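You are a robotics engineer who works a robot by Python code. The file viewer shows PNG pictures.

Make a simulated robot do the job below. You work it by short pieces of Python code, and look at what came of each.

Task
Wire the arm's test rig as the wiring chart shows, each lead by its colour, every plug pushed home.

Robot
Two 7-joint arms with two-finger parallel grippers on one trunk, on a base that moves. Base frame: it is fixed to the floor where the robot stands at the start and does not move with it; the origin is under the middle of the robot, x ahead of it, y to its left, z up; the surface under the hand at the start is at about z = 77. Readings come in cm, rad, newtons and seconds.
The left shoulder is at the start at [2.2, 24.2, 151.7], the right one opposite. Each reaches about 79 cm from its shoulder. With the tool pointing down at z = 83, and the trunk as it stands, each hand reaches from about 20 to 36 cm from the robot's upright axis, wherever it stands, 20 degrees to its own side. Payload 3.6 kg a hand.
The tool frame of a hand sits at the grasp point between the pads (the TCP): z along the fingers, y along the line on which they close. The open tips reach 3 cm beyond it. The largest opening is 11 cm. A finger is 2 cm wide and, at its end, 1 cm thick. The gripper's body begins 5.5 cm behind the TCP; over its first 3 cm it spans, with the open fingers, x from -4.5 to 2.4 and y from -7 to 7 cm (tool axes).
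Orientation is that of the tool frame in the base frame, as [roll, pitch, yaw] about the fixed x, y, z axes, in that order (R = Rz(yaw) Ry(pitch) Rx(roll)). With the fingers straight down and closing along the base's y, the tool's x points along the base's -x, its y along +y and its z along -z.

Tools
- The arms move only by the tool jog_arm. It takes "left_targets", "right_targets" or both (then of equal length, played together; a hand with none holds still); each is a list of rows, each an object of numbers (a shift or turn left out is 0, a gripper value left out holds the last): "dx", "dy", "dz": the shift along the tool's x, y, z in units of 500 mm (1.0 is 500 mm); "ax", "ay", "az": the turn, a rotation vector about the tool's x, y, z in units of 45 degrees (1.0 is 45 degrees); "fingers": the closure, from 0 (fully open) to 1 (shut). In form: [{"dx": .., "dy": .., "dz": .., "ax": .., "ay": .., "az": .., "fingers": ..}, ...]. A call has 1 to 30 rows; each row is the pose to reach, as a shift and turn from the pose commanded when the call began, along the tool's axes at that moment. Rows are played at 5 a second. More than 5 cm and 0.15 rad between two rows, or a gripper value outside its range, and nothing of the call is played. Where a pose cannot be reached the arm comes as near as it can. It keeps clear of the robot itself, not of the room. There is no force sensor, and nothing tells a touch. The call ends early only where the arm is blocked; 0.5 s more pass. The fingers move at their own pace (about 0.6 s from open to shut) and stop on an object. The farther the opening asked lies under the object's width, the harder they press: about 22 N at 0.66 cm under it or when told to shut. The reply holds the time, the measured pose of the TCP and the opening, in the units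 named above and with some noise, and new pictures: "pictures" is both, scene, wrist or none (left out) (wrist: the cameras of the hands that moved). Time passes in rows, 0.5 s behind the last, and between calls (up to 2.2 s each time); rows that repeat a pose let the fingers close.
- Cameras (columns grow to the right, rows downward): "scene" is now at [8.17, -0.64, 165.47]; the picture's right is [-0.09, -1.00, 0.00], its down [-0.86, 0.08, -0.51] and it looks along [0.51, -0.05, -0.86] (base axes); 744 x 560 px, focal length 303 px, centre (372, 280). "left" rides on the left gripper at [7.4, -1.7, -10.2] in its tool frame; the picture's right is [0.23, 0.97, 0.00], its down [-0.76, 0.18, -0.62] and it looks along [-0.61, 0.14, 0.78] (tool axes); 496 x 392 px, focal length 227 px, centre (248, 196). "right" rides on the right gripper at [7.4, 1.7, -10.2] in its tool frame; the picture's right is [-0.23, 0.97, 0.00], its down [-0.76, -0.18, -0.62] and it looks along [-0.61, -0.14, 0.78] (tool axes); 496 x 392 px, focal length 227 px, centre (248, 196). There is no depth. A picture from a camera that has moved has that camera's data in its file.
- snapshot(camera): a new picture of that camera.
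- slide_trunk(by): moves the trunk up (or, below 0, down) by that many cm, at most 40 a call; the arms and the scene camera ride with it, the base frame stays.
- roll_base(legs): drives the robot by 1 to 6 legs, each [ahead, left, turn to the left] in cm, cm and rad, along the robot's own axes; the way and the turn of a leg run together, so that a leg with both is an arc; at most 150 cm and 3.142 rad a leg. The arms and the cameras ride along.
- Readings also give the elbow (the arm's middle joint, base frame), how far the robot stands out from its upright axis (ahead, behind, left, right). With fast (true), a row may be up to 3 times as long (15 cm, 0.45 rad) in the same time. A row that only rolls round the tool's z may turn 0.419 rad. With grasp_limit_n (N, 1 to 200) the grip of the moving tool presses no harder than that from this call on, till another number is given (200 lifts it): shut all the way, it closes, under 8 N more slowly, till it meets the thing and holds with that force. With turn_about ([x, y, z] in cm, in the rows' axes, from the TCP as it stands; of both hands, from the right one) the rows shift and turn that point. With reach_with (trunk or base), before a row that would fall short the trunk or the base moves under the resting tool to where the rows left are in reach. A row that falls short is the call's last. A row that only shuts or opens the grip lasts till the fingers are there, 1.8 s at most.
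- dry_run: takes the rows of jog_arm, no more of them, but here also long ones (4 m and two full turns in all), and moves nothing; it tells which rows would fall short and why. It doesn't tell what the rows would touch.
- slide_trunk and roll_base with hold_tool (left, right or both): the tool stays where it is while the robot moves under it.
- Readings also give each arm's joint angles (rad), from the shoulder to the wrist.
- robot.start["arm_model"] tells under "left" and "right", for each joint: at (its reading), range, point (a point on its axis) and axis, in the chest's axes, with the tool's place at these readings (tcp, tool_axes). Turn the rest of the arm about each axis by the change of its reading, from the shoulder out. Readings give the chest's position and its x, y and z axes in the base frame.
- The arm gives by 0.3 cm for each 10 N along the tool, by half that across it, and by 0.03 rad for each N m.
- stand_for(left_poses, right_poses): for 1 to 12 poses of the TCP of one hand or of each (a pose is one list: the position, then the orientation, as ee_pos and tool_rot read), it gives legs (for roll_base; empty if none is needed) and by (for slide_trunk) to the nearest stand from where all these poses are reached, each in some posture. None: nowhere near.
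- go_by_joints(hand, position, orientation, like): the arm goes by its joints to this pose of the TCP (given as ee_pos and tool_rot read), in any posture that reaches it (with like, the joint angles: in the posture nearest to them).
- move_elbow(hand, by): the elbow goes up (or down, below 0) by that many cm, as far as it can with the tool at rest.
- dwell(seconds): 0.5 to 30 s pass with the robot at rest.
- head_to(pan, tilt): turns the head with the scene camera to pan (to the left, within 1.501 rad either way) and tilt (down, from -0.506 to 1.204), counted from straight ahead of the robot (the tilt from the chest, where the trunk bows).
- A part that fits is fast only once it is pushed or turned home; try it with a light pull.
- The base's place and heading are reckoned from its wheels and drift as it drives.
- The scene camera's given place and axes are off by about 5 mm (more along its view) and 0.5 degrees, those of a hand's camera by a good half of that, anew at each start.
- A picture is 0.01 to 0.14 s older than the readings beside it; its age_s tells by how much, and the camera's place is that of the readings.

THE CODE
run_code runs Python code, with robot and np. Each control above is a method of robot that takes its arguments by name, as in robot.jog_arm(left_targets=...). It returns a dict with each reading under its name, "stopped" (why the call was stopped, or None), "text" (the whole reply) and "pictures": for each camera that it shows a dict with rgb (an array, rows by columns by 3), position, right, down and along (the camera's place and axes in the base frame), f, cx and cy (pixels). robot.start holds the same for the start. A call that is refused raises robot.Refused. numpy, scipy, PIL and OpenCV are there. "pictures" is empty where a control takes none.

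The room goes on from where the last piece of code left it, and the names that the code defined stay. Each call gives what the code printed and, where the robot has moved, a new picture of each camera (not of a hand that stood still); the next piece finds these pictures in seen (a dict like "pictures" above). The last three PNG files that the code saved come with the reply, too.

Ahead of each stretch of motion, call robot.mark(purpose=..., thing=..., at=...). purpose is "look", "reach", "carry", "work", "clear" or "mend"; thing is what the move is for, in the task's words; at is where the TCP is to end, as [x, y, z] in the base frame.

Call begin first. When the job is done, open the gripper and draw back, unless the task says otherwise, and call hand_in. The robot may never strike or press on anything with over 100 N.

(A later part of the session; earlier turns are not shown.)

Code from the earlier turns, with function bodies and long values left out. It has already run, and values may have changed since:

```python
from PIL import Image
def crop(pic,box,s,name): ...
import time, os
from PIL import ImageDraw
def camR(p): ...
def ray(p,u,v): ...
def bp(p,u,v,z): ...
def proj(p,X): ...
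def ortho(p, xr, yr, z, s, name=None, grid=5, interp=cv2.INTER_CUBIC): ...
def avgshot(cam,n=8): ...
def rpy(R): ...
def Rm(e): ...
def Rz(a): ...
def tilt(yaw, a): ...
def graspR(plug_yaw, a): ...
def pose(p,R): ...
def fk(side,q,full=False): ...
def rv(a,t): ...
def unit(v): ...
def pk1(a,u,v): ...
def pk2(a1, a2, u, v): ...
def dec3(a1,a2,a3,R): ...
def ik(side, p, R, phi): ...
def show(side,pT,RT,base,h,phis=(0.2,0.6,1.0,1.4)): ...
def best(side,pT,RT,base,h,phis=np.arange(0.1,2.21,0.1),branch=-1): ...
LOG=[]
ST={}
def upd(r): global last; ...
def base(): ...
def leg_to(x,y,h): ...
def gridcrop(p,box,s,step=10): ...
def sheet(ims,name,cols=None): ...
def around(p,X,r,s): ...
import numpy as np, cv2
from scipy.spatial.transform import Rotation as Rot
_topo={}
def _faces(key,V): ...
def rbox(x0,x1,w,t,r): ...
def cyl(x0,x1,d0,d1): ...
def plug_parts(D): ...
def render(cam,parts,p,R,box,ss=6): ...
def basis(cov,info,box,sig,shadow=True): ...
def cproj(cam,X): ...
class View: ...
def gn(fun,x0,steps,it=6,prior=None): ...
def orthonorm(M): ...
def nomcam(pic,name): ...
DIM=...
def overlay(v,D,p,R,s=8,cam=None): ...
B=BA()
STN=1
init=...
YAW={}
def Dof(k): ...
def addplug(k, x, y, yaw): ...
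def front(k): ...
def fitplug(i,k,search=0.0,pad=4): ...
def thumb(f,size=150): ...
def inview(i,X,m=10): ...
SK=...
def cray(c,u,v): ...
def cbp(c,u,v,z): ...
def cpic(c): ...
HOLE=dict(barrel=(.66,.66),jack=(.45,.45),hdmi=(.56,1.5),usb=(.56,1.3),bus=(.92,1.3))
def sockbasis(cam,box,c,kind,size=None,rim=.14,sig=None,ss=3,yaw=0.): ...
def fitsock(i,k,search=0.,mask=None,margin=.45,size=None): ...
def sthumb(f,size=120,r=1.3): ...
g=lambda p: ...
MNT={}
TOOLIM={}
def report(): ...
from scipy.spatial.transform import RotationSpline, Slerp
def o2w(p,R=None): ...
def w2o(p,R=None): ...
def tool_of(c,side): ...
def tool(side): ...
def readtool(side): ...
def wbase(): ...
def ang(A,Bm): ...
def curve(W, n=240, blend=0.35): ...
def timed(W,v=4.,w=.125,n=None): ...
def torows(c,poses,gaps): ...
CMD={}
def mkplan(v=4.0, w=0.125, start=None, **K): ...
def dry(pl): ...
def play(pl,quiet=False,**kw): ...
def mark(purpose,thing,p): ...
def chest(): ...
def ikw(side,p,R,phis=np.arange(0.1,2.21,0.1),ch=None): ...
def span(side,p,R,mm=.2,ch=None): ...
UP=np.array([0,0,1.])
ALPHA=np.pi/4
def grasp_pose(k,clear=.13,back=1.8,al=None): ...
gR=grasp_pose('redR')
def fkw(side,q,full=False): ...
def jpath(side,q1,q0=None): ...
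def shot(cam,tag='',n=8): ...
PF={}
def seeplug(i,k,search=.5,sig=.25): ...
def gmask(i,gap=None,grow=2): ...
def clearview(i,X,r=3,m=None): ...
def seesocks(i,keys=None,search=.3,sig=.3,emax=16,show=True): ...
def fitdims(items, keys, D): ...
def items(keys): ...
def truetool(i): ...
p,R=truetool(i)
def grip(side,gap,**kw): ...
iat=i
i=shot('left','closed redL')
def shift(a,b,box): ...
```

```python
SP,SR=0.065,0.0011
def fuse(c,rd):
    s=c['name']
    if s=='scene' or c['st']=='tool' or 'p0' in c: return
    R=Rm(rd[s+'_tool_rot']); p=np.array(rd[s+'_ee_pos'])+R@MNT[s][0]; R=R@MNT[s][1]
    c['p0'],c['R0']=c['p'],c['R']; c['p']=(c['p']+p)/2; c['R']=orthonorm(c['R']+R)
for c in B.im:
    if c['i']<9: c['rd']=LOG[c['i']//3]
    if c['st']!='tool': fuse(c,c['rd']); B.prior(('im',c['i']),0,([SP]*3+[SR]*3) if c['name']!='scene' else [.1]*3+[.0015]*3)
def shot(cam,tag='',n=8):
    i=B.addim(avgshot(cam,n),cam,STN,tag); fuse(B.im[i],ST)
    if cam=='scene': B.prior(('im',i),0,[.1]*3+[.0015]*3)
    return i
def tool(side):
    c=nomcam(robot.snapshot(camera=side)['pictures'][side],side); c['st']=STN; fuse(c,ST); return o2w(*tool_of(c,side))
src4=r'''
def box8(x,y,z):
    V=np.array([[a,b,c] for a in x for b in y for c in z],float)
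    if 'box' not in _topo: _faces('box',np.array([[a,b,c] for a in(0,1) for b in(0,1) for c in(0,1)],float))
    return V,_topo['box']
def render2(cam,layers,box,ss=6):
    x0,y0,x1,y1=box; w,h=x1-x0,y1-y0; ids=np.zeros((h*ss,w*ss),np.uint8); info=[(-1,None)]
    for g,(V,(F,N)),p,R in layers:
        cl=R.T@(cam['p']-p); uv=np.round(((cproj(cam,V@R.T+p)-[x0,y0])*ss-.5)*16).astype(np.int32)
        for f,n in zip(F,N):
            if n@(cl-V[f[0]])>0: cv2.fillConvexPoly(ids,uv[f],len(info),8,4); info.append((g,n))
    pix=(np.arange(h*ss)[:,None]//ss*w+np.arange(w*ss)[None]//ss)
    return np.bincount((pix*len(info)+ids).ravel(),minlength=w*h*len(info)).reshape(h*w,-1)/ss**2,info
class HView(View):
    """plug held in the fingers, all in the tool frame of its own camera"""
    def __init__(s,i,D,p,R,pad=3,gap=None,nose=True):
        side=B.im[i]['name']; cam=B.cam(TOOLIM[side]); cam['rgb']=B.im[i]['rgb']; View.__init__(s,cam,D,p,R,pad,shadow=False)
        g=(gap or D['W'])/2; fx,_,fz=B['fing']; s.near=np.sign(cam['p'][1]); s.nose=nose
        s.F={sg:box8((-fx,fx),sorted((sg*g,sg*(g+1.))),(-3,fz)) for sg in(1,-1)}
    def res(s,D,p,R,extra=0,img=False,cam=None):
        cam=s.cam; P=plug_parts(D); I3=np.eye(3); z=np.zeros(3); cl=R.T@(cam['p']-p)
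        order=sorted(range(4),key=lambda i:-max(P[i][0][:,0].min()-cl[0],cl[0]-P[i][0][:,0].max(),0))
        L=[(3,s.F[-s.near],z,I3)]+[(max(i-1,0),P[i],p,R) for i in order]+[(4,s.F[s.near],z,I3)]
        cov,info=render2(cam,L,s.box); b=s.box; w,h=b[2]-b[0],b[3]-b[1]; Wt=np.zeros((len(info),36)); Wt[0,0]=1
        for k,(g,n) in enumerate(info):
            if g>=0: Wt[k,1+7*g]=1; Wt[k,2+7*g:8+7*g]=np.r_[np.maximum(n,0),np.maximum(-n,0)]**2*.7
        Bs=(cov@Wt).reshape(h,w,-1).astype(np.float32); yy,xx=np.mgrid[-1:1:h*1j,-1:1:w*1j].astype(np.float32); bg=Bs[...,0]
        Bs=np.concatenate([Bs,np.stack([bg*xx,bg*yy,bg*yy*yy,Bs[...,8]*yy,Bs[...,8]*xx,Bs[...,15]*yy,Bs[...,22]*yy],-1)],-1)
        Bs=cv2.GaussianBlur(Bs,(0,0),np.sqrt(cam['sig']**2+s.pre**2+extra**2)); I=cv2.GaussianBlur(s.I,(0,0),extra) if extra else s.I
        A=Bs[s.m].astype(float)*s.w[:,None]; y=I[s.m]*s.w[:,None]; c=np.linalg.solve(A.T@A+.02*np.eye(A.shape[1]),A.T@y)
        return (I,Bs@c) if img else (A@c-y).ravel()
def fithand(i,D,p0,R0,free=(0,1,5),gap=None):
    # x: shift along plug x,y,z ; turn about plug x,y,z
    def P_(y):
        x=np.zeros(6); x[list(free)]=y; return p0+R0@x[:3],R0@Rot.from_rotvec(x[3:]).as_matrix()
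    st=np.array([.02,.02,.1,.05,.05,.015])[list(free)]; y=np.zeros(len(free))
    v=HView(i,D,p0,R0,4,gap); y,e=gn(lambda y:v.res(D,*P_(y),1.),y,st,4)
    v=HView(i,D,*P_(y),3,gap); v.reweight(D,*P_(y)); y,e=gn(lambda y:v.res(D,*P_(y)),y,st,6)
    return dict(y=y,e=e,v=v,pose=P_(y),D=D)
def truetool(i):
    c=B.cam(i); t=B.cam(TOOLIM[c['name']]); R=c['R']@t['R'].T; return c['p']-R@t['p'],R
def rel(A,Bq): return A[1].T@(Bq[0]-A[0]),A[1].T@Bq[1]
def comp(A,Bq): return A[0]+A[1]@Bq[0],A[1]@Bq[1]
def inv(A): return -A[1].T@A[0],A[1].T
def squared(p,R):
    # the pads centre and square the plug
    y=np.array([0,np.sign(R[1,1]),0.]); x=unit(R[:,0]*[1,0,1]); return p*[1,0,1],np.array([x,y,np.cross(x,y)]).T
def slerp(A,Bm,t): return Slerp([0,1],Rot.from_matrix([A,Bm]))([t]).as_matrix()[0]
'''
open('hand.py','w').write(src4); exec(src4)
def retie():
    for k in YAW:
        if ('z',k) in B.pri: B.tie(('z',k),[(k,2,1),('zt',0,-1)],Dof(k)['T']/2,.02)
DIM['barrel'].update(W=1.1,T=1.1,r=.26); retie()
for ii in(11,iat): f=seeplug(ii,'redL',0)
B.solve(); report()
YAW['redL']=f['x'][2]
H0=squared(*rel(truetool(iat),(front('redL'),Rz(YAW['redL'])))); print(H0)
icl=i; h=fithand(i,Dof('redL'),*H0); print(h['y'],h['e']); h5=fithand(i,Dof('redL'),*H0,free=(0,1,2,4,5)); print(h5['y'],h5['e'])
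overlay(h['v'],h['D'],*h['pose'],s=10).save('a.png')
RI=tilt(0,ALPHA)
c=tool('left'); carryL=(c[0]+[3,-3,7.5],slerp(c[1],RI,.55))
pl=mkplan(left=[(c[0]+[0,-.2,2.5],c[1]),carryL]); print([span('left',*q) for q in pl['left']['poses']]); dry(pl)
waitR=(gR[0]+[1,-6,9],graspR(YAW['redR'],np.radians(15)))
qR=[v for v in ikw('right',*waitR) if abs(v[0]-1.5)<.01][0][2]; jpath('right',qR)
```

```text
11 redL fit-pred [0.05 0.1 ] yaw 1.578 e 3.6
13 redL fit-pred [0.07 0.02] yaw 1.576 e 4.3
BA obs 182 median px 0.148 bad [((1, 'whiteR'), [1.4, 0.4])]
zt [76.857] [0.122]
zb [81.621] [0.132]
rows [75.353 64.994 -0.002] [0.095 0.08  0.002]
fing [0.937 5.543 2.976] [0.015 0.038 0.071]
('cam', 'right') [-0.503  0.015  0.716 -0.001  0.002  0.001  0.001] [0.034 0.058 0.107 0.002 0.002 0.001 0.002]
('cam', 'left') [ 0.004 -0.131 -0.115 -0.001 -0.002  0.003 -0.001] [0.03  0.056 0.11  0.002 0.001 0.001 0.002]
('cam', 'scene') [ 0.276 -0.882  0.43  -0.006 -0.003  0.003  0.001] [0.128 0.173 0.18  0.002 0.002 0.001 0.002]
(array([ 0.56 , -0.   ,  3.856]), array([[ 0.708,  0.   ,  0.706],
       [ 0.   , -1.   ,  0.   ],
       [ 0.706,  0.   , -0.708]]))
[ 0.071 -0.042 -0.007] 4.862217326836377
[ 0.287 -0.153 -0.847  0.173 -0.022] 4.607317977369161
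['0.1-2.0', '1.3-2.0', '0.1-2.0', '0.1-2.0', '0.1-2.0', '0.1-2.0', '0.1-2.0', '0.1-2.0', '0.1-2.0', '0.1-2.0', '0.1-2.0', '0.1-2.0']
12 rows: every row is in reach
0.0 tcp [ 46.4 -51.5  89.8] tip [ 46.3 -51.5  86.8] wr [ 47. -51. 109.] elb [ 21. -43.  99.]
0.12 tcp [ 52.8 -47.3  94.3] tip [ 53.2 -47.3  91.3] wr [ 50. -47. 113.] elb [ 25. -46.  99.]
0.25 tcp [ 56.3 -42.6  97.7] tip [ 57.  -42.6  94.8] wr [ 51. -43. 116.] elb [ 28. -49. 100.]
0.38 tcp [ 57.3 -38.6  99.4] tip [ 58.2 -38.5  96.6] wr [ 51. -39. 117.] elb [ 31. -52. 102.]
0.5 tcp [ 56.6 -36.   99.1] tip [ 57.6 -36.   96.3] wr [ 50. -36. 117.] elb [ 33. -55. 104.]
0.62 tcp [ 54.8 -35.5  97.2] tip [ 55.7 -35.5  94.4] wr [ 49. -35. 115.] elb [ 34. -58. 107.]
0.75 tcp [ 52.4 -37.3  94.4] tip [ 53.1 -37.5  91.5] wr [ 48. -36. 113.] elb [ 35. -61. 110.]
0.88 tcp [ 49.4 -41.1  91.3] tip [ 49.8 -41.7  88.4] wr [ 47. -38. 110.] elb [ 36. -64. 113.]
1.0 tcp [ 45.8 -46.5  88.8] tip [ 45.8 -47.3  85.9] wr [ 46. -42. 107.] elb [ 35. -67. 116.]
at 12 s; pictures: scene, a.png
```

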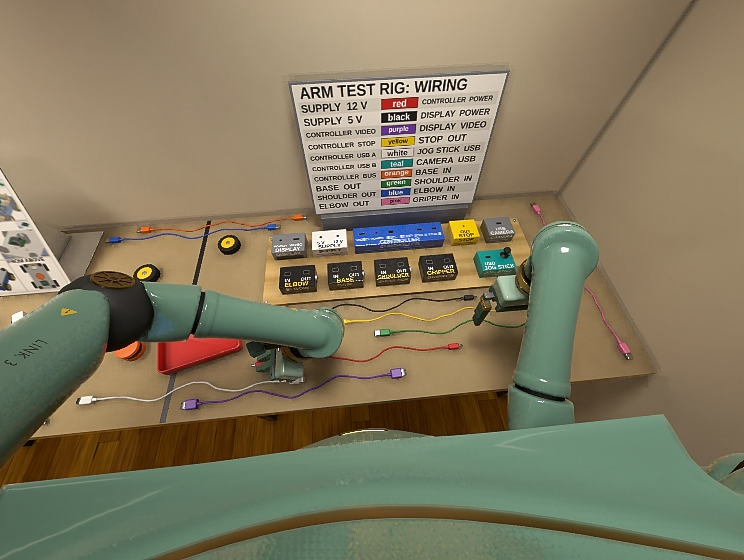

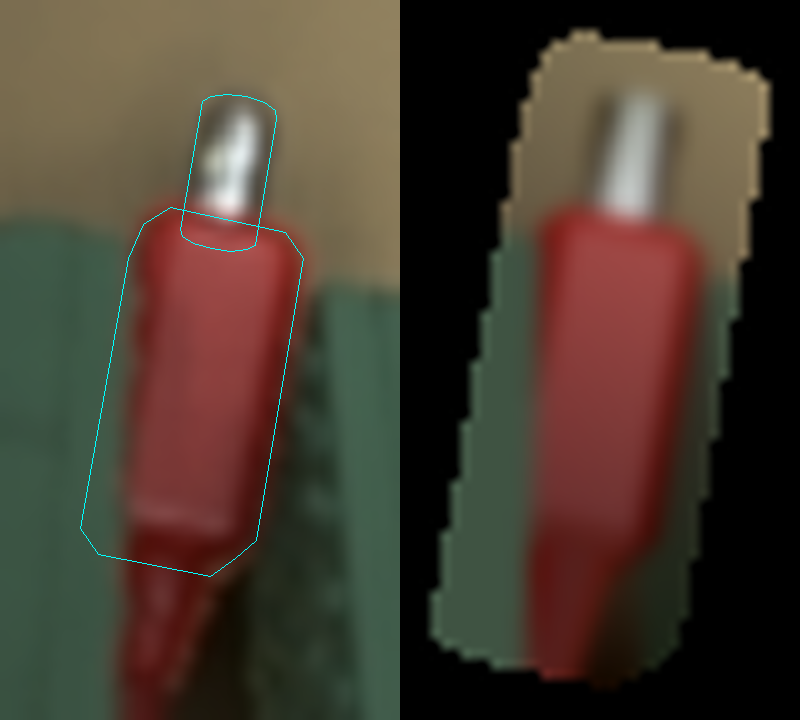

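```python
HELD={'left':dict(k='redL',pose=h['pose'],icl=icl,iat=iat)}
mark('carry','red lead, left plug',carryL[0]); play(pl)
i=shot('left','carry redL'); h=fithand(i,Dof('redL'),*HELD['left']['pose']); print(h['y'],h['e'])
mark('reach','red lead, right plug',gR[0])
po,Ro=w2o(*waitR)
r=upd(robot.go_by_joints(hand='right',position=po.tolist(),orientation=rpy(Ro).tolist(),like=qR.tolist())); print(r['text'])
gR=grasp_pose('redR'); preR=(gR[0]+5*UP,gR[1])
pl=mkplan(right=[preR],gr=3.4); dry(pl)
```

```text
left at [47.79 -5.17 87.39] err [0.06 0.05 0.12] [-0.    -0.     0.002] read-cam [ 0.04  0.13 -0.07] gap 1.1 q [ 1.12  0.62 -1.87  2.03  1.18 -1.79  1.5 ] elb [ 41.  18. 115.]
[0.004 0.037 0.065] 8.723936232253305
time: 17.5
left_ee_pos: [46.84, -10.95, 87.3]
left_tool_rot: [2.805, 0.083, 2.295]
left_finger_gap: 1.1
left_joint angles: [1.126, 0.618, -1.871, 2.035, 1.182, -1.796, 1.501]
left_elbow: [42.76, 13.15, 115.58]
right_ee_pos: [39.69, -51.88, 88.65]
right_tool_rot: [-3.14, -0.262, -1.694]
right_finger_gap: 11.01
right_joint angles: [0.983, 0.846, -1.587, 2.04, 1.485, -1.927, 0.328]
right_elbow: [26.63, -70.95, 115.64]
trunk travel left (down, up): [-41.0, 35.3]
robot x, y, heading: [10.1, -22.83, -0.132]
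stands out: [39.9, 31.5, 46.8, 51.8]
chest position: [12.65, -23.36, 129.52]
chest axes: [[0.9891, -0.1307, -0.0678], [0.131, 0.9914, 0.0001], [0.0672, -0.009, 0.9977]]
head pan, tilt: [-0.091, 1.031]
7 rows: every row is in reach
at 18 s; pictures: scene, right, left
```

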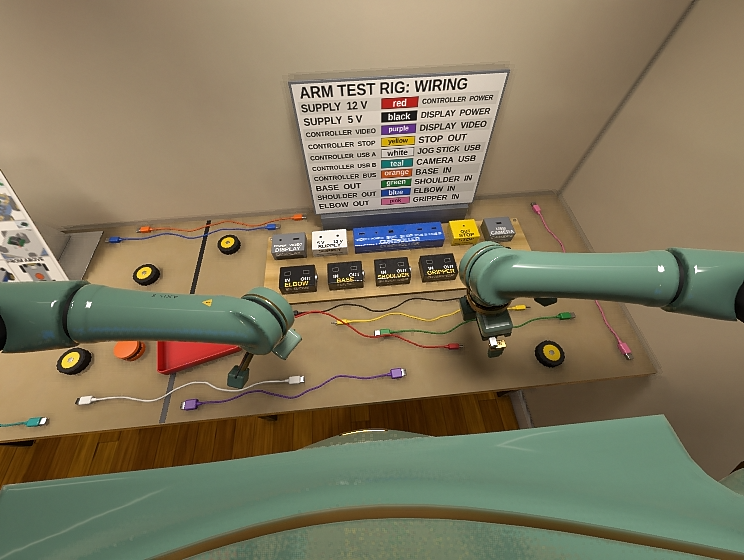

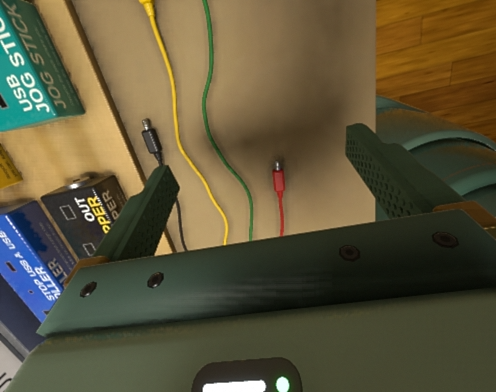

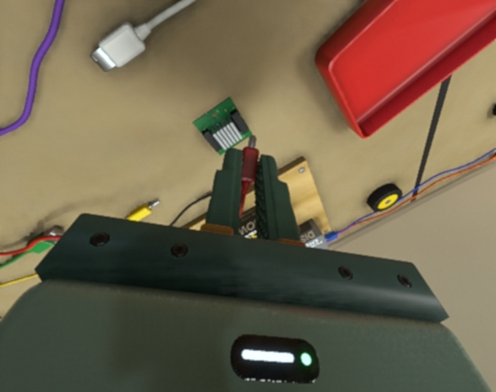

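```python
il=i; ir=shot('right','wait redR'); js=shot('scene')
fp=[seeplug(il,'whiteR',.3),seeplug(il,'yellowL',.3),seeplug(ir,'blackR',.3),seeplug(ir,'redR',.3)]
B.obs.pop((ir,'redR'))
fs=seesocks(ir)+seesocks(js)
for k in('whiteL','purpleL','purpleR','whiteR','greenR','tealR'): f=fitplug(js,k); B.obs[(js,k)]=(*f['uv'],.3)
B.solve(); report(); print(B[('im',il)],B[('im',ir)],B[('im',js)]); f=fitplug(ir,'redR'); print(f['x'],B['redR'],YAW['redR'])
def thumb(f,size=150):
    cam=f['v'].cam; u0,v0=f['uv']; r=max(2.7*f['pxcm'],8); s=size/(2*r)
    M=np.array([[s,0,-(u0-r-.5)*s-.5],[0,s,-(v0-r-.5)*s-.5]]); im=cv2.warpAffine(cam['rgb'],M,(size,size),flags=cv2.INTER_CUBIC); p,R=f['pose']
    for V,_ in plug_parts(f['D'])[2:]:
        uv=(cproj(cam,V@R.T+p)-[u0-r,v0-r])*s-.5; cv2.polylines(im,[cv2.convexHull(np.round(uv).astype(np.int32))],True,(0,255,255),1)
    I=Image.fromarray(im); ImageDraw.Draw(I).text((1,0),f"{f['i']} {f['k']} {f['e']:.0f}",fill=(255,255,255)); return I
sheet([thumb(f,300) for f in fp]+[sthumb(f,300) for f in fs if f['i']==ir],'a.png',5)
crop(B.im[js],(220,270,500,420),5,'b.png')
```

```text
15 whiteR fit-pred [ 0.17 -0.48] yaw -1.57 e 11.3
15 yellowL fit-pred [ 0.07 -0.27] yaw 1.599 e 15.6
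16 blackR fit-pred [-0.09  0.11] yaw -1.574 e 6.8
16 redR fit-pred [-0.04  0.12] yaw -1.664 e 3.7
BA obs 212 median px 0.146 bad [((1, 'whiteR'), [1.2, 0.4]), ((6, 'yellowL'), [-0.2, 1.3]), ((15, 'whiteR'), [1.3, -2.6])]
zt [77.035] [0.099]
zb [81.76] [0.108]
rows [75.244 64.899 -0.003] [0.075 0.061 0.002]
fing [0.947 5.59  2.98 ] [0.015 0.031 0.066]
('cam', 'right') [-0.493  0.036  0.588 -0.001  0.001  0.002  0.001] [0.033 0.054 0.092 0.002 0.002 0.001 0.002]
('cam', 'left') [ 0.013 -0.117 -0.262 -0.001 -0.002  0.004 -0.   ] [0.03  0.053 0.094 0.002 0.001 0.001 0.002]
('cam', 'scene') [ 0.344 -0.923  0.395 -0.007 -0.003  0.004  0.001] [0.12  0.163 0.171 0.002 0.002 0.001 0.002]
[ 0.116 -0.07  -0.043  0.     0.001  0.   ] [-0.023 -0.019 -0.042  0.    -0.     0.   ] [ 0.035 -0.018 -0.002 -0.    -0.    -0.   ]
[ 44.679 -42.564  -1.666] [ 44.622 -42.594  77.574] -1.56688021591838
at 18 s; pictures: a.png, b.png
```

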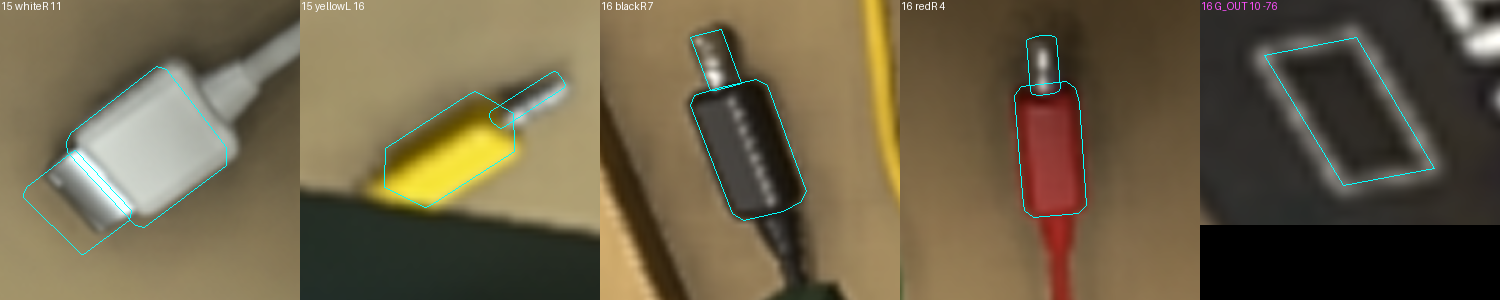

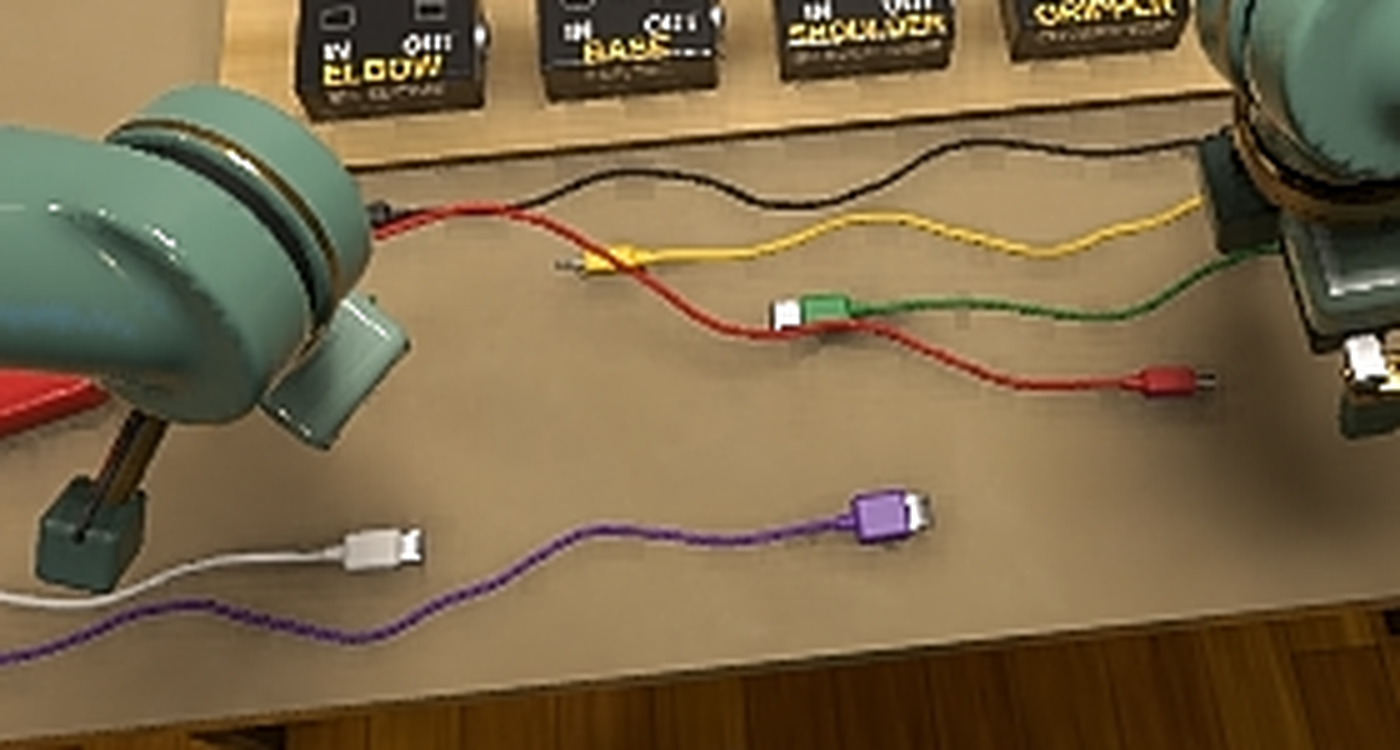

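```python
B.obs.pop((15,'yellowL')); B.obs.pop((15,'whiteR')); B.obs.pop((6,'yellowL')); B.solve()
DIM['usb'].update(L=2.4,W=1.7,T=.8,nl=.95,r=.22,rd=.68); DIM['hdmi'].update(r=.22,rd=.68); DIM['bus'].update(r=.22,rd=.68); DIM['jack'].update(r=.22,rd=.62)
t0=time.time()
for kind,keys,ps in[('usb',[(15,'whiteR'),(7,'whiteR'),(5,'whiteR'),(4,'whiteR')],['L','W','T','nl','nw','nt','r']),('hdmi',[(5,'purpleR'),(11,'purpleL'),(4,'purpleL'),(2,'purpleR')],['L','W','T','nl','nw','nt','r']),('bus',[(7,'greenL'),(5,'greenL'),(8,'greenR'),(2,'greenL')],['L','W','T','nl','nw','nt','r']),('jack',[(7,'yellowL'),(4,'yellowL'),(5,'yellowR'),(2,'yellowL')],['L','W','nl','nw','r']),('barrel',[(13,'redL'),(16,'redR'),(8,'redR'),(16,'blackR')],['L','W','nl','nw','r'])]:
    d,e=fitdims(items(keys),ps,DIM[kind]); print(kind,{k:float(v) for k,v in d.items()},round(e,1),round(time.time()-t0))
```

```text
BA obs 209 median px 0.131 bad [((1, 'whiteR'), [1.5, 0.4])]
usb {'L': 2.344, 'W': 1.57, 'T': 0.621, 'nl': 0.746, 'nw': 1.239, 'nt': 0.342, 'r': 0.176} 6.1 12
hdmi {'L': 2.265, 'W': 1.802, 'T': 0.985, 'nl': 0.609, 'nw': 1.41, 'nt': 1.096, 'r': 0.197} 4.7 19
bus {'L': 2.228, 'W': 1.329, 'T': 0.97, 'nl': 1.292, 'nw': 1.198, 'nt': 0.592, 'r': 0.16} 4.2 27
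jack {'L': 2.4, 'W': 0.974, 'nl': 1.249, 'nw': 0.376, 'r': 0.181} 4.4 33
barrel {'L': 2.255, 'W': 1.046, 'nl': 0.897, 'nw': 0.506, 'r': 0.233} 4.9 40
at 18 s; pictures: none, as the robot has not moved
```

```python
DIM['usb'].update(L=2.33,W=1.62,T=.76,nl=.8,nw=1.22,nt=.45,r=.2); DIM['hdmi'].update(L=2.28,W=1.87,T=.98,nl=.68,nw=1.4,nt=.45,r=.2)
DIM['bus'].update(L=2.25,W=1.38,T=1.04,nl=1.3,nw=1.18,nt=.72,r=.19); DIM['jack'].update(L=2.3,W=1.,T=1.,nl=1.3,nw=.35,nt=.35,r=.2); DIM['barrel'].update(L=2.27,W=1.09,T=1.09,nl=.9,nw=.52,nt=.52,r=.25)
retie()
for (i_,k) in list(B.obs):
    if k in init: f=fitplug(i_,k); B.obs[(i_,k)]=(*f['uv'],B.obs[(i_,k)][2])
f=seeplug(15,'whiteR',0)
def moved(k,i,search=.4,new=None):
    f=fitplug(i,k,search); new=new or k+'2'; p=f['pose'][0]; addplug(new,p[0],p[1],f['x'][2]); retie(); B.obs[(i,new)]=(*f['uv'],.25); PF[(i,new)]=f; return new
k=moved('redR',16); B.solve(); report()
CMO={'right':w2o(*waitR),'left':w2o(*CMD['left'])}
def cmd(s): return o2w(*CMO[s])
_mk=mkplan
def mkplan(v=4.,w=.125,start=None,**K): return _mk(v,w,{**{s:cmd(s) for s in CMO},**(start or {})},**K)
ERR={'left':[],'right':[]}
def play(pl,quiet=False,**kw):
    n=len(next(iter(pl.values()))['poses']); m=-(-n//30); cuts=np.round(np.linspace(0,n,m+1)).astype(int); c={s:o['c'] for s,o in pl.items()}
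    for a,b in zip(cuts[:-1],cuts[1:]):
        r=upd(robot.jog_arm(**{s+'_targets':torows(c[s],o['poses'][a:b],o['gaps'][a:b]) for s,o in pl.items()},**kw))
        c={s:o['poses'][b-1] for s,o in pl.items()}
        for s in pl: CMO[s]=w2o(*c[s])
        if r.get('stopped'): print(r['text']); raise RuntimeError('stopped')
    for s in pl:
        p,R=tool(s); e=np.r_[p-c[s][0],Rot.from_matrix(R@c[s][1].T).as_rotvec()]; ERR[s].append(e)
        if not quiet: print(s,'at',p.round(2),'err',e[:3].round(2),e[3:].round(3),'gap',ST[s+'_finger_gap'],'q',np.round(ST[s+'_joint angles'],2),'elb',o2w(ST[s+'_elbow']).round(0),'t',ST['time'])
    return r
def extend(pl,side,target,rows):
    # a slow last stretch, in the same call
    o=pl[side]; a=o['poses'][-1]
    for t in rows:
        for s,q in pl.items():
            q['poses'].append((a[0]+(target[0]-a[0])*t,slerp(a[1],target[1],t)) if s==side else q['poses'][-1]); q['gaps'].append(q['gaps'][-1])
    return pl
gR=grasp_pose(k,clear=-.08); print(gR[0])
pl=mkplan(right=[(gR[0]+4.5*UP,gR[1]),(gR[0]+.6*UP,gR[1])],gr=3.4); extend(pl,'right',gR,[.65,1]); dry(pl); play(pl)
iat=shot('right','at redR'); f=seeplug(iat,k,.2); B.solve(); report()
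p,R=truetool(iat); print('corner',p+R@[-1,0,3],'plug in tool',R.T@(front(k)-p))
overlay(f['v'],f['D'],*f['pose'],s=10).save('a.png')
```

```text
15 whiteR fit-pred [ 0.12 -0.12] yaw -1.598 e 8.2
BA obs 211 median px 0.128 bad []
zt [76.947] [0.098]
zb [81.706] [0.106]
rows [75.269 64.925 -0.003] [0.075 0.061 0.002]
fing [0.942 5.576 2.987] [0.015 0.031 0.066]
('cam', 'right') [-0.491  0.028  0.637 -0.     0.001  0.002  0.001] [0.032 0.055 0.091 0.002 0.002 0.001 0.002]
('cam', 'left') [ 0.007 -0.108 -0.214 -0.    -0.002  0.004  0.   ] [0.03  0.054 0.09  0.002 0.001 0.001 0.002]
('cam', 'scene') [ 0.316 -0.934  0.409 -0.007 -0.003  0.003  0.001] [0.119 0.164 0.171 0.002 0.002 0.001 0.002]
[ 44.875 -40.478  79.695]
10 rows: every row is in reach
right at [ 44.95 -40.34  79.79] err [0.07 0.14 0.09] [-0.001  0.     0.004] gap 3.39 q [ 0.95  0.24 -1.9   1.38  1.73 -2.32  0.81] elb [ 40. -50. 109.] t 19.7
18 redR2 fit-pred [-0.08 -0.01] yaw -1.65 e 4.2
BA obs 212 median px 0.13 bad []
zt [76.96] [0.087]
zb [81.717] [0.1]
rows [75.253 64.911 -0.003] [0.073 0.059 0.002]
fing [0.943 5.581 2.983] [0.015 0.03  0.06 ]
('cam', 'right') [-0.492  0.036  0.622  0.     0.001  0.002  0.001] [0.032 0.048 0.085 0.002 0.002 0.001 0.002]
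('cam', 'left') [ 0.007 -0.103 -0.227 -0.    -0.002  0.004  0.   ] [0.03  0.049 0.084 0.002 0.001 0.001 0.002]
('cam', 'scene') [ 0.316 -0.94   0.398 -0.007 -0.003  0.004  0.001] [0.119 0.161 0.169 0.002 0.002 0.001 0.002]
corner [ 44.867 -41.749  76.962] plug in tool [0.764 0.152 4.   ]
at 20 s; pictures: scene, right, a.png
```

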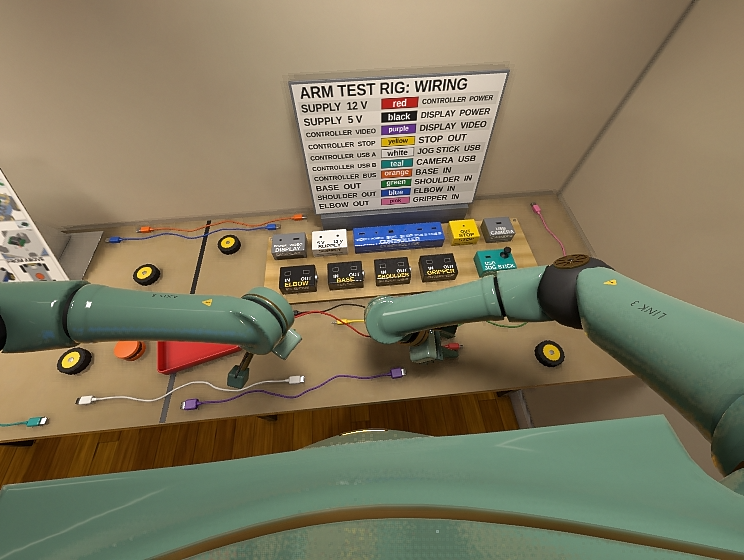

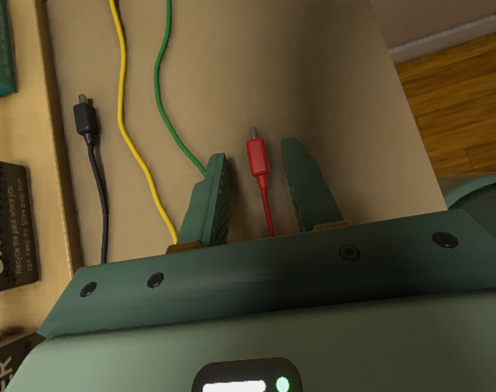

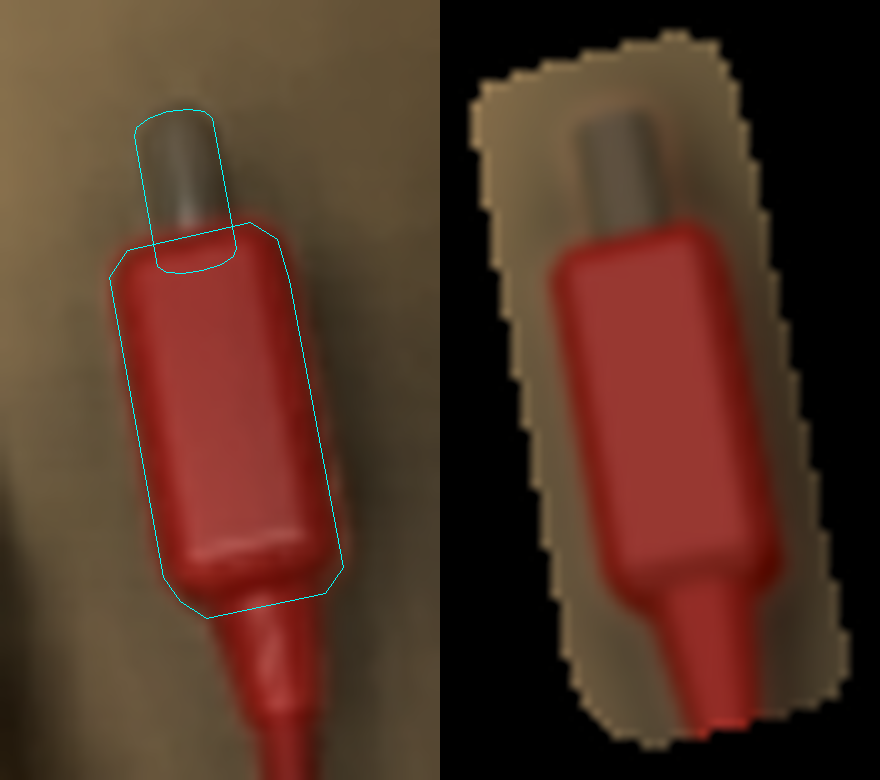

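```python
seeplug(iat,'blackR',0); B.solve(); YAW[k]=f['x'][2]
grip('right',0)
icl=shot('right','closed redR')
H0=squared(*rel(truetool(iat),(front(k),Rz(YAW[k])))); h=fithand(icl,Dof(k),*H0); print(H0[0],h['y'],h['e'])
HELD['right']=dict(k=k,pose=h['pose'],icl=icl,iat=iat)
overlay(h['v'],h['D'],*h['pose'],s=10).save('a.png')
Hl=squared(*rel(truetool(13),(front('redL'),Rz(YAW['redL'])))); h=fithand(14,Dof('redL'),*Hl); print(Hl[0],h['y']); HELD['left']['pose']=h['pose']
RP=np.array([[0,0,-1],[0,-1,0],[-1,0,0.]]).T   # plug upright: nose down, top face toward the robot
def at_socket(side,sk,tipz,yaw=0.,off=(0,0),H=None):
    D=Dof(HELD[side]['k']); H=H or HELD[side]['pose']
    return comp((B[sk]+[off[0],off[1],tipz+D['nl']],Rz(yaw)@RP),inv(H))
for s,sk in(('left','S_12'),('right','C_POW')):
    for tz in(3,-.9):
        P_=at_socket(s,sk,tz); print(s,P_[0],span(s,*P_),'cam',P_[0]+P_[1]@MNT[s][0],'reach',np.linalg.norm(P_[0]-19*P_[1][:,2]-fkw(s,np.zeros(7),True)[2][1]))
```

```text
18 blackR fit-pred [0.04 0.  ] yaw -1.542 e 6.4
BA obs 213 median px 0.129 bad []
right gap 1.1 t 20.3
[0.77  0.    3.987] [0.067 0.016 0.021] 5.494516889032175
[ 0.625 -0.     3.772] [ 0.055 -0.03  -0.007]
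left [ 73.053 -18.441  88.761] 0.1-2.2 cam [ 60.582 -20.163  90.72 ] reach 54.418126860302266
left [ 73.053 -18.441  84.861] 0.2-2.2 cam [ 60.582 -20.163  86.82 ] reach 56.475096788365896
right [ 72.988 -28.517  89.054] 0.1-2.2 cam [ 60.525 -26.824  91.081] reach 53.00800661326211
right [ 72.988 -28.517  85.154] 0.1-2.2 cam [ 60.525 -26.824  87.181] reach 55.09545479252374
at 20 s; pictures: scene, right, a.png
```

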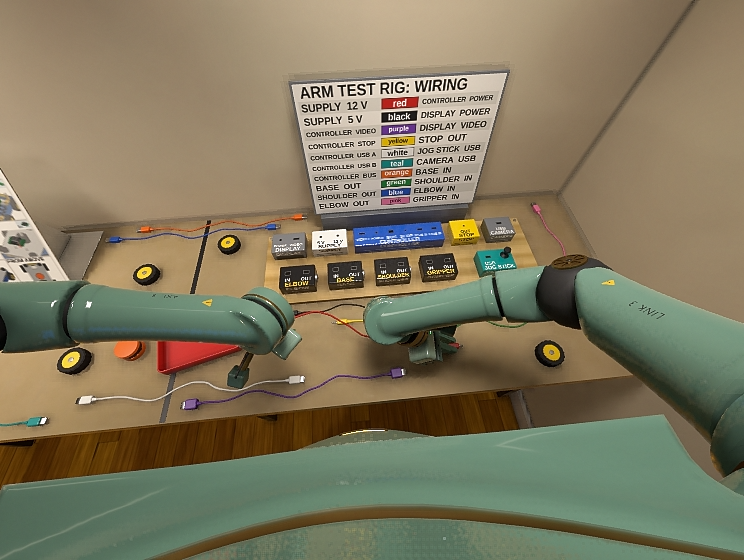

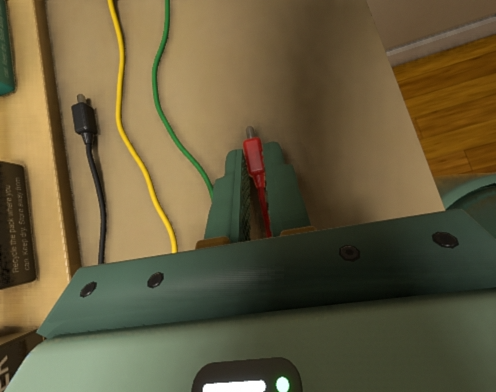

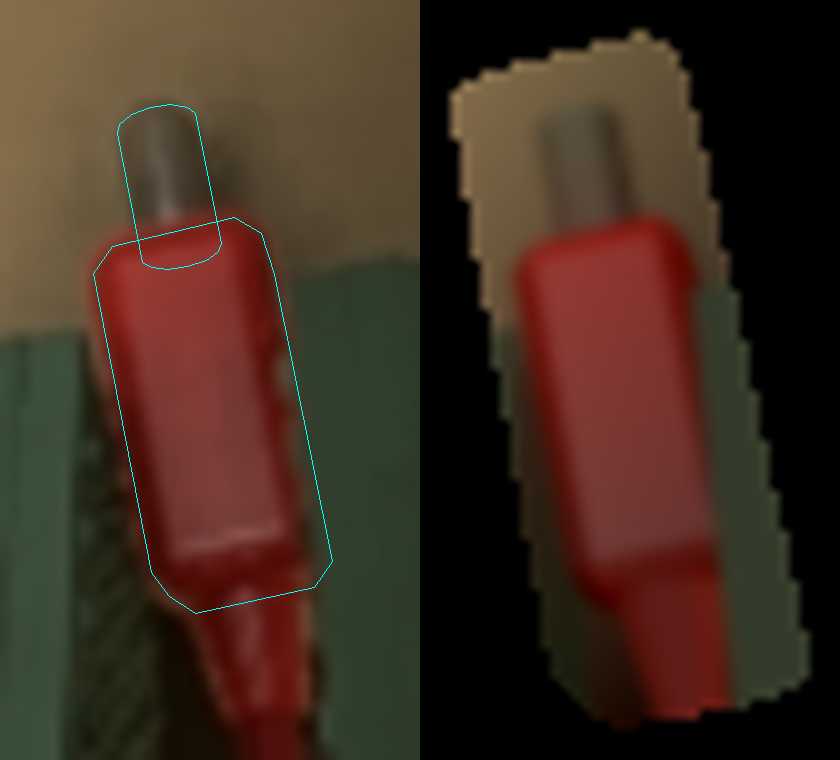

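```python
def plug_at(side,tip,yaw=0.):
    D=Dof(HELD[side]['k']); return comp((np.array(tip,float)+D['nl']*UP,Rz(yaw)@RP),inv(HELD[side]['pose']))
hovR=at_socket('right','C_POW',2.5); wL=plug_at('left',(69,-12.5,86.5),np.radians(-35))
c=cmd('right')
pl=mkplan(right=[(c[0]+[0,.2,3],c[1]),(np.array([53,-36,90.5]),slerp(c[1],hovR[1],.62)),(hovR[0]+[-3,0,1.5],hovR[1]),hovR],left=[(wL[0]*.45+cmd('left')[0]*.55+[0,0,2],slerp(cmd('left')[1],wL[1],.5)),wL],dl=3)
r=dry(pl)
assert 'every row' in r['text']
mark('carry','red lead to CONTROLLER POWER',hovR[0]); play(pl)
ir=shot('right','hover'); il=shot('left','side'); js=shot('scene')
crop(B.im[ir],(120,40,380,220),6,'a.png'); crop(B.im[il],(30,20,290,200),6,'b.png')
```

```text
20 rows: every row is in reach
left at [ 67.21 -11.21  90.74] err [0.04 0.02 0.18] [ 0.004  0.    -0.   ] gap 1.1 q [ 1.09  0.62 -1.62  1.57  0.68 -0.65  1.01] elb [ 41.  18. 115.] t 24.9
right at [ 73.   -28.49  88.65] err [0.01 0.03 0.1 ] [0.001 0.    0.004] gap 1.09 q [ 0.97  0.23 -1.41  1.18  0.5  -1.12  1.62] elb [ 42. -50. 111.] t 24.9
at 25 s; pictures: scene, right, left, a.png, b.png
```

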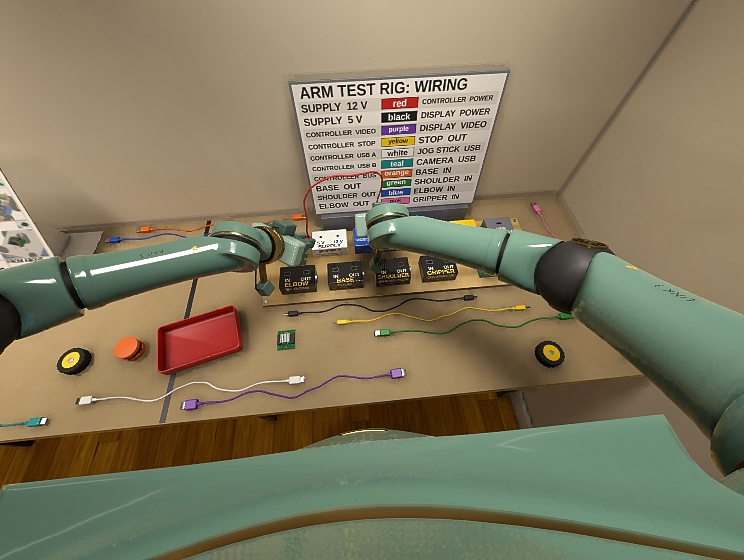

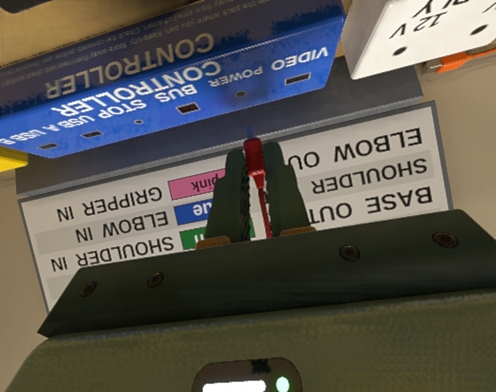

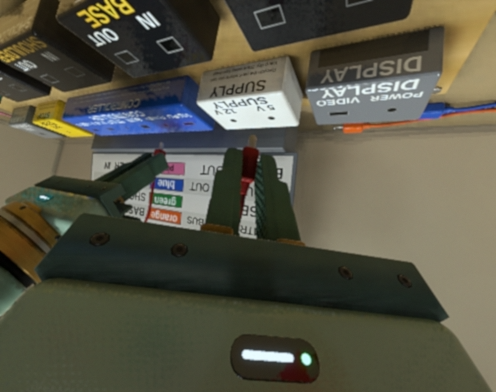

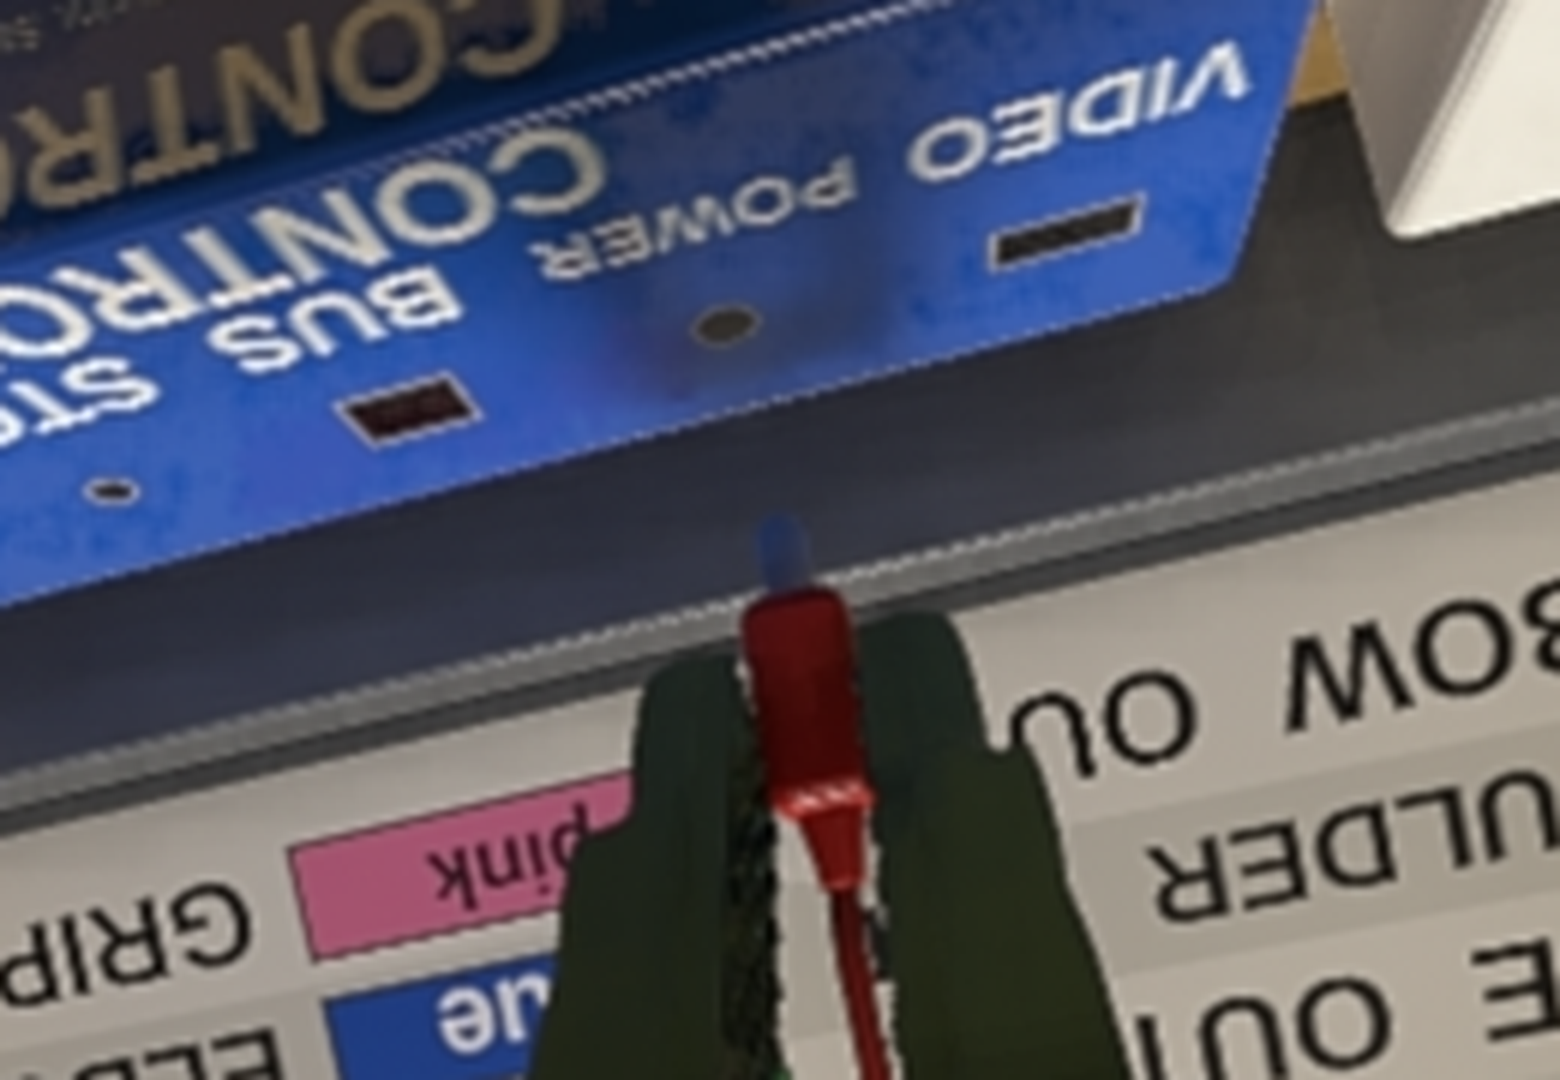

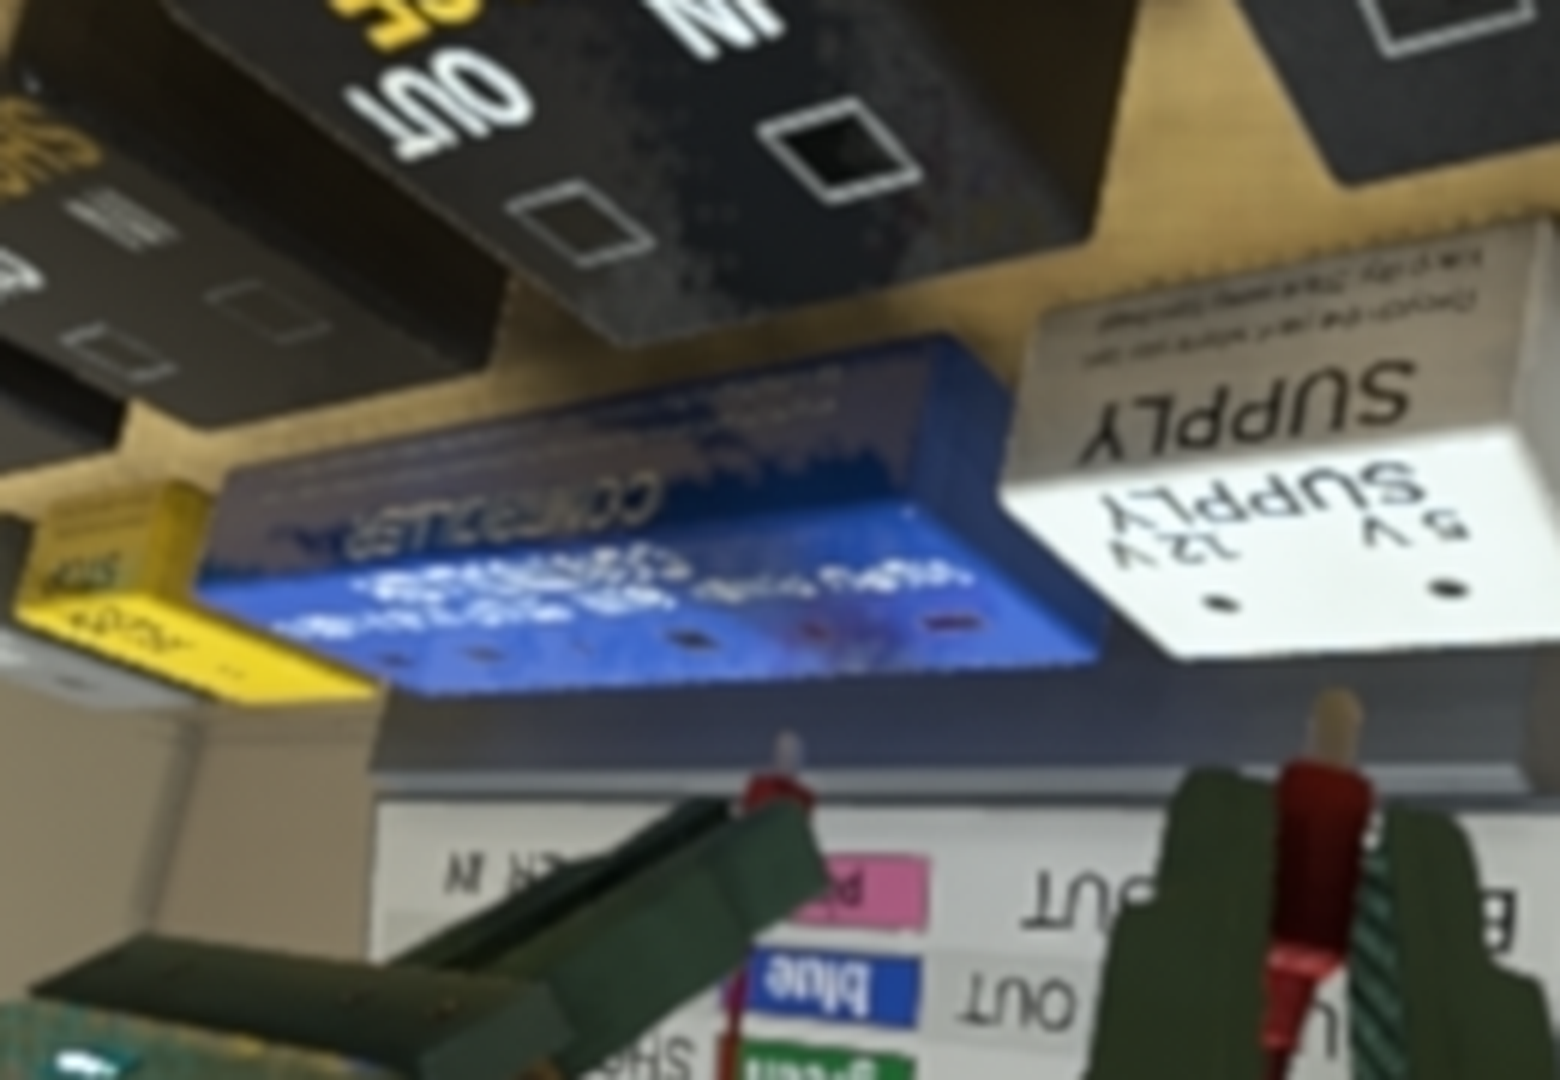

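```python
RIM=.1
def fitsock(i,k,search=0.,mask=None,margin=.42,size=None,fitsize=False):
    cam=B.cam(i); c=B[k].copy(); kind=SK[k][2]; pxcm=cam['f']/((c-cam['p'])@cam['R'][:,2]); H,W=cam['rgb'].shape[:2]
    x=c[:2].copy(); sig=np.hypot(cam['sig'],.5); a,b=size or HOLE[kind]; yaw=B['rows'][2]*0
    def setup(x,mg):
        cc=np.r_[x[:2],c[2]]; uv=cproj(cam,cc+np.array([[s*(a/2+mg),t*(b/2+mg),0] for s in(-1,1) for t in(-1,1)]))
        box=(int(max(uv[:,0].min()-4,0)),int(max(uv[:,1].min()-4,0)),int(min(uv[:,0].max()+5,W)),int(min(uv[:,1].max()+5,H)))
        _,d=sockbasis(cam,box,cc,kind,size,sig=sig); m=d<mg
        m|=cv2.dilate((d<.14).astype(np.uint8),np.ones((5,5),np.uint8))>0
        if mask is not None: m&=mask[box[1]:box[3],box[0]:box[2]]
        I=cv2.GaussianBlur(cam['rgb'][box[1]:box[3],box[0]:box[2]].astype(np.float32),(0,0),.5)[m]
        def res(x,co=False):
            sz=size if len(x)==2 else (x[2],x[3]); A=sockbasis(cam,box,np.r_[x[:2],c[2]],kind,sz,rim=RIM,sig=sig)[0][m].astype(float)
            A[:,1]-=A[:,0]; lam=np.diag([1e-6,.02,1e-6,1e-6,1e-6]); q=np.linalg.solve(A.T@A+lam,A.T@I)
            return q if co else (A@q-I).ravel()
        return res
    if search:
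        res=setup(x,margin+search*.7); g=np.arange(-search,search+.01,max(.1,.8/pxcm))
        _,p,q=min(((res(x+[p,q])**2).sum(),p,q) for p in g for q in g); x=x+[p,q]
    for t in range(2):
        res=setup(x,margin); x,e=gn(res,x,[.15/pxcm]*2,5)
    co=res(x,True)
    if fitsize:
        y,e=gn(res,np.r_[x,a,b],[.01,.01,.02,.02],8); x=y[:2]; a,b=y[2:]
    return dict(i=i,k=k,x=x,e=e,uv=cproj(cam,np.r_[x,c[2]]),cam=cam,pxcm=pxcm,z=c[2],co=(co[0]-max(co[1].mean(),0)*.5).mean(),size=(a,b))
fs=[fitsock(i_,k_,.3,fitsize=True) for i_,k_ in[(ir,'C_VID'),(ir,'C_POW'),(ir,'C_BUS'),(ir,'C_STOP'),(ir,'C_UA'),(ir,'C_UB'),(ir,'S_12'),(il,'B_IN'),(il,'B_OUT'),(il,'E_OUT'),(il,'D_VID'),(16,'G_OUT')]]
for f in fs: print(f['k'],np.round(f['size'],3),(f['x']-B[f['k']][:2]).round(2),round(f['e'],1))
sheet([sthumb(f,260,1.1) for f in fs],'a.png',6)
```

```text
C_VID [0.527 1.494] [0.23 0.  ] 4.9
C_POW [0.623 0.66 ] [ 0.21 -0.1 ] 2.7
C_BUS [0.859 1.283] [ 0.26 -0.12] 6.0
C_STOP [0.413 0.45 ] [ 0.21 -0.16] 5.1
C_UA [0.528 1.295] [ 0.23 -0.24] 4.8
C_UB [0.523 1.278] [ 0.23 -0.28] 4.5
S_12 [0.669 0.66 ] [0.23 0.08] 8.0
B_IN [0.884 1.267] [ 0.21 -0.3 ] 5.1
B_OUT [0.883 1.266] [ 0.18 -0.29] 4.6
E_OUT [0.888 1.27 ] [ 0.2 -0.2] 6.3
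D_VID [0.414 1.52 ] [ 0.32 -0.21] 3.7
G_OUT [0.881 1.238] [-0.01 -0.01] 6.2
at 25 s; pictures: a.png
```

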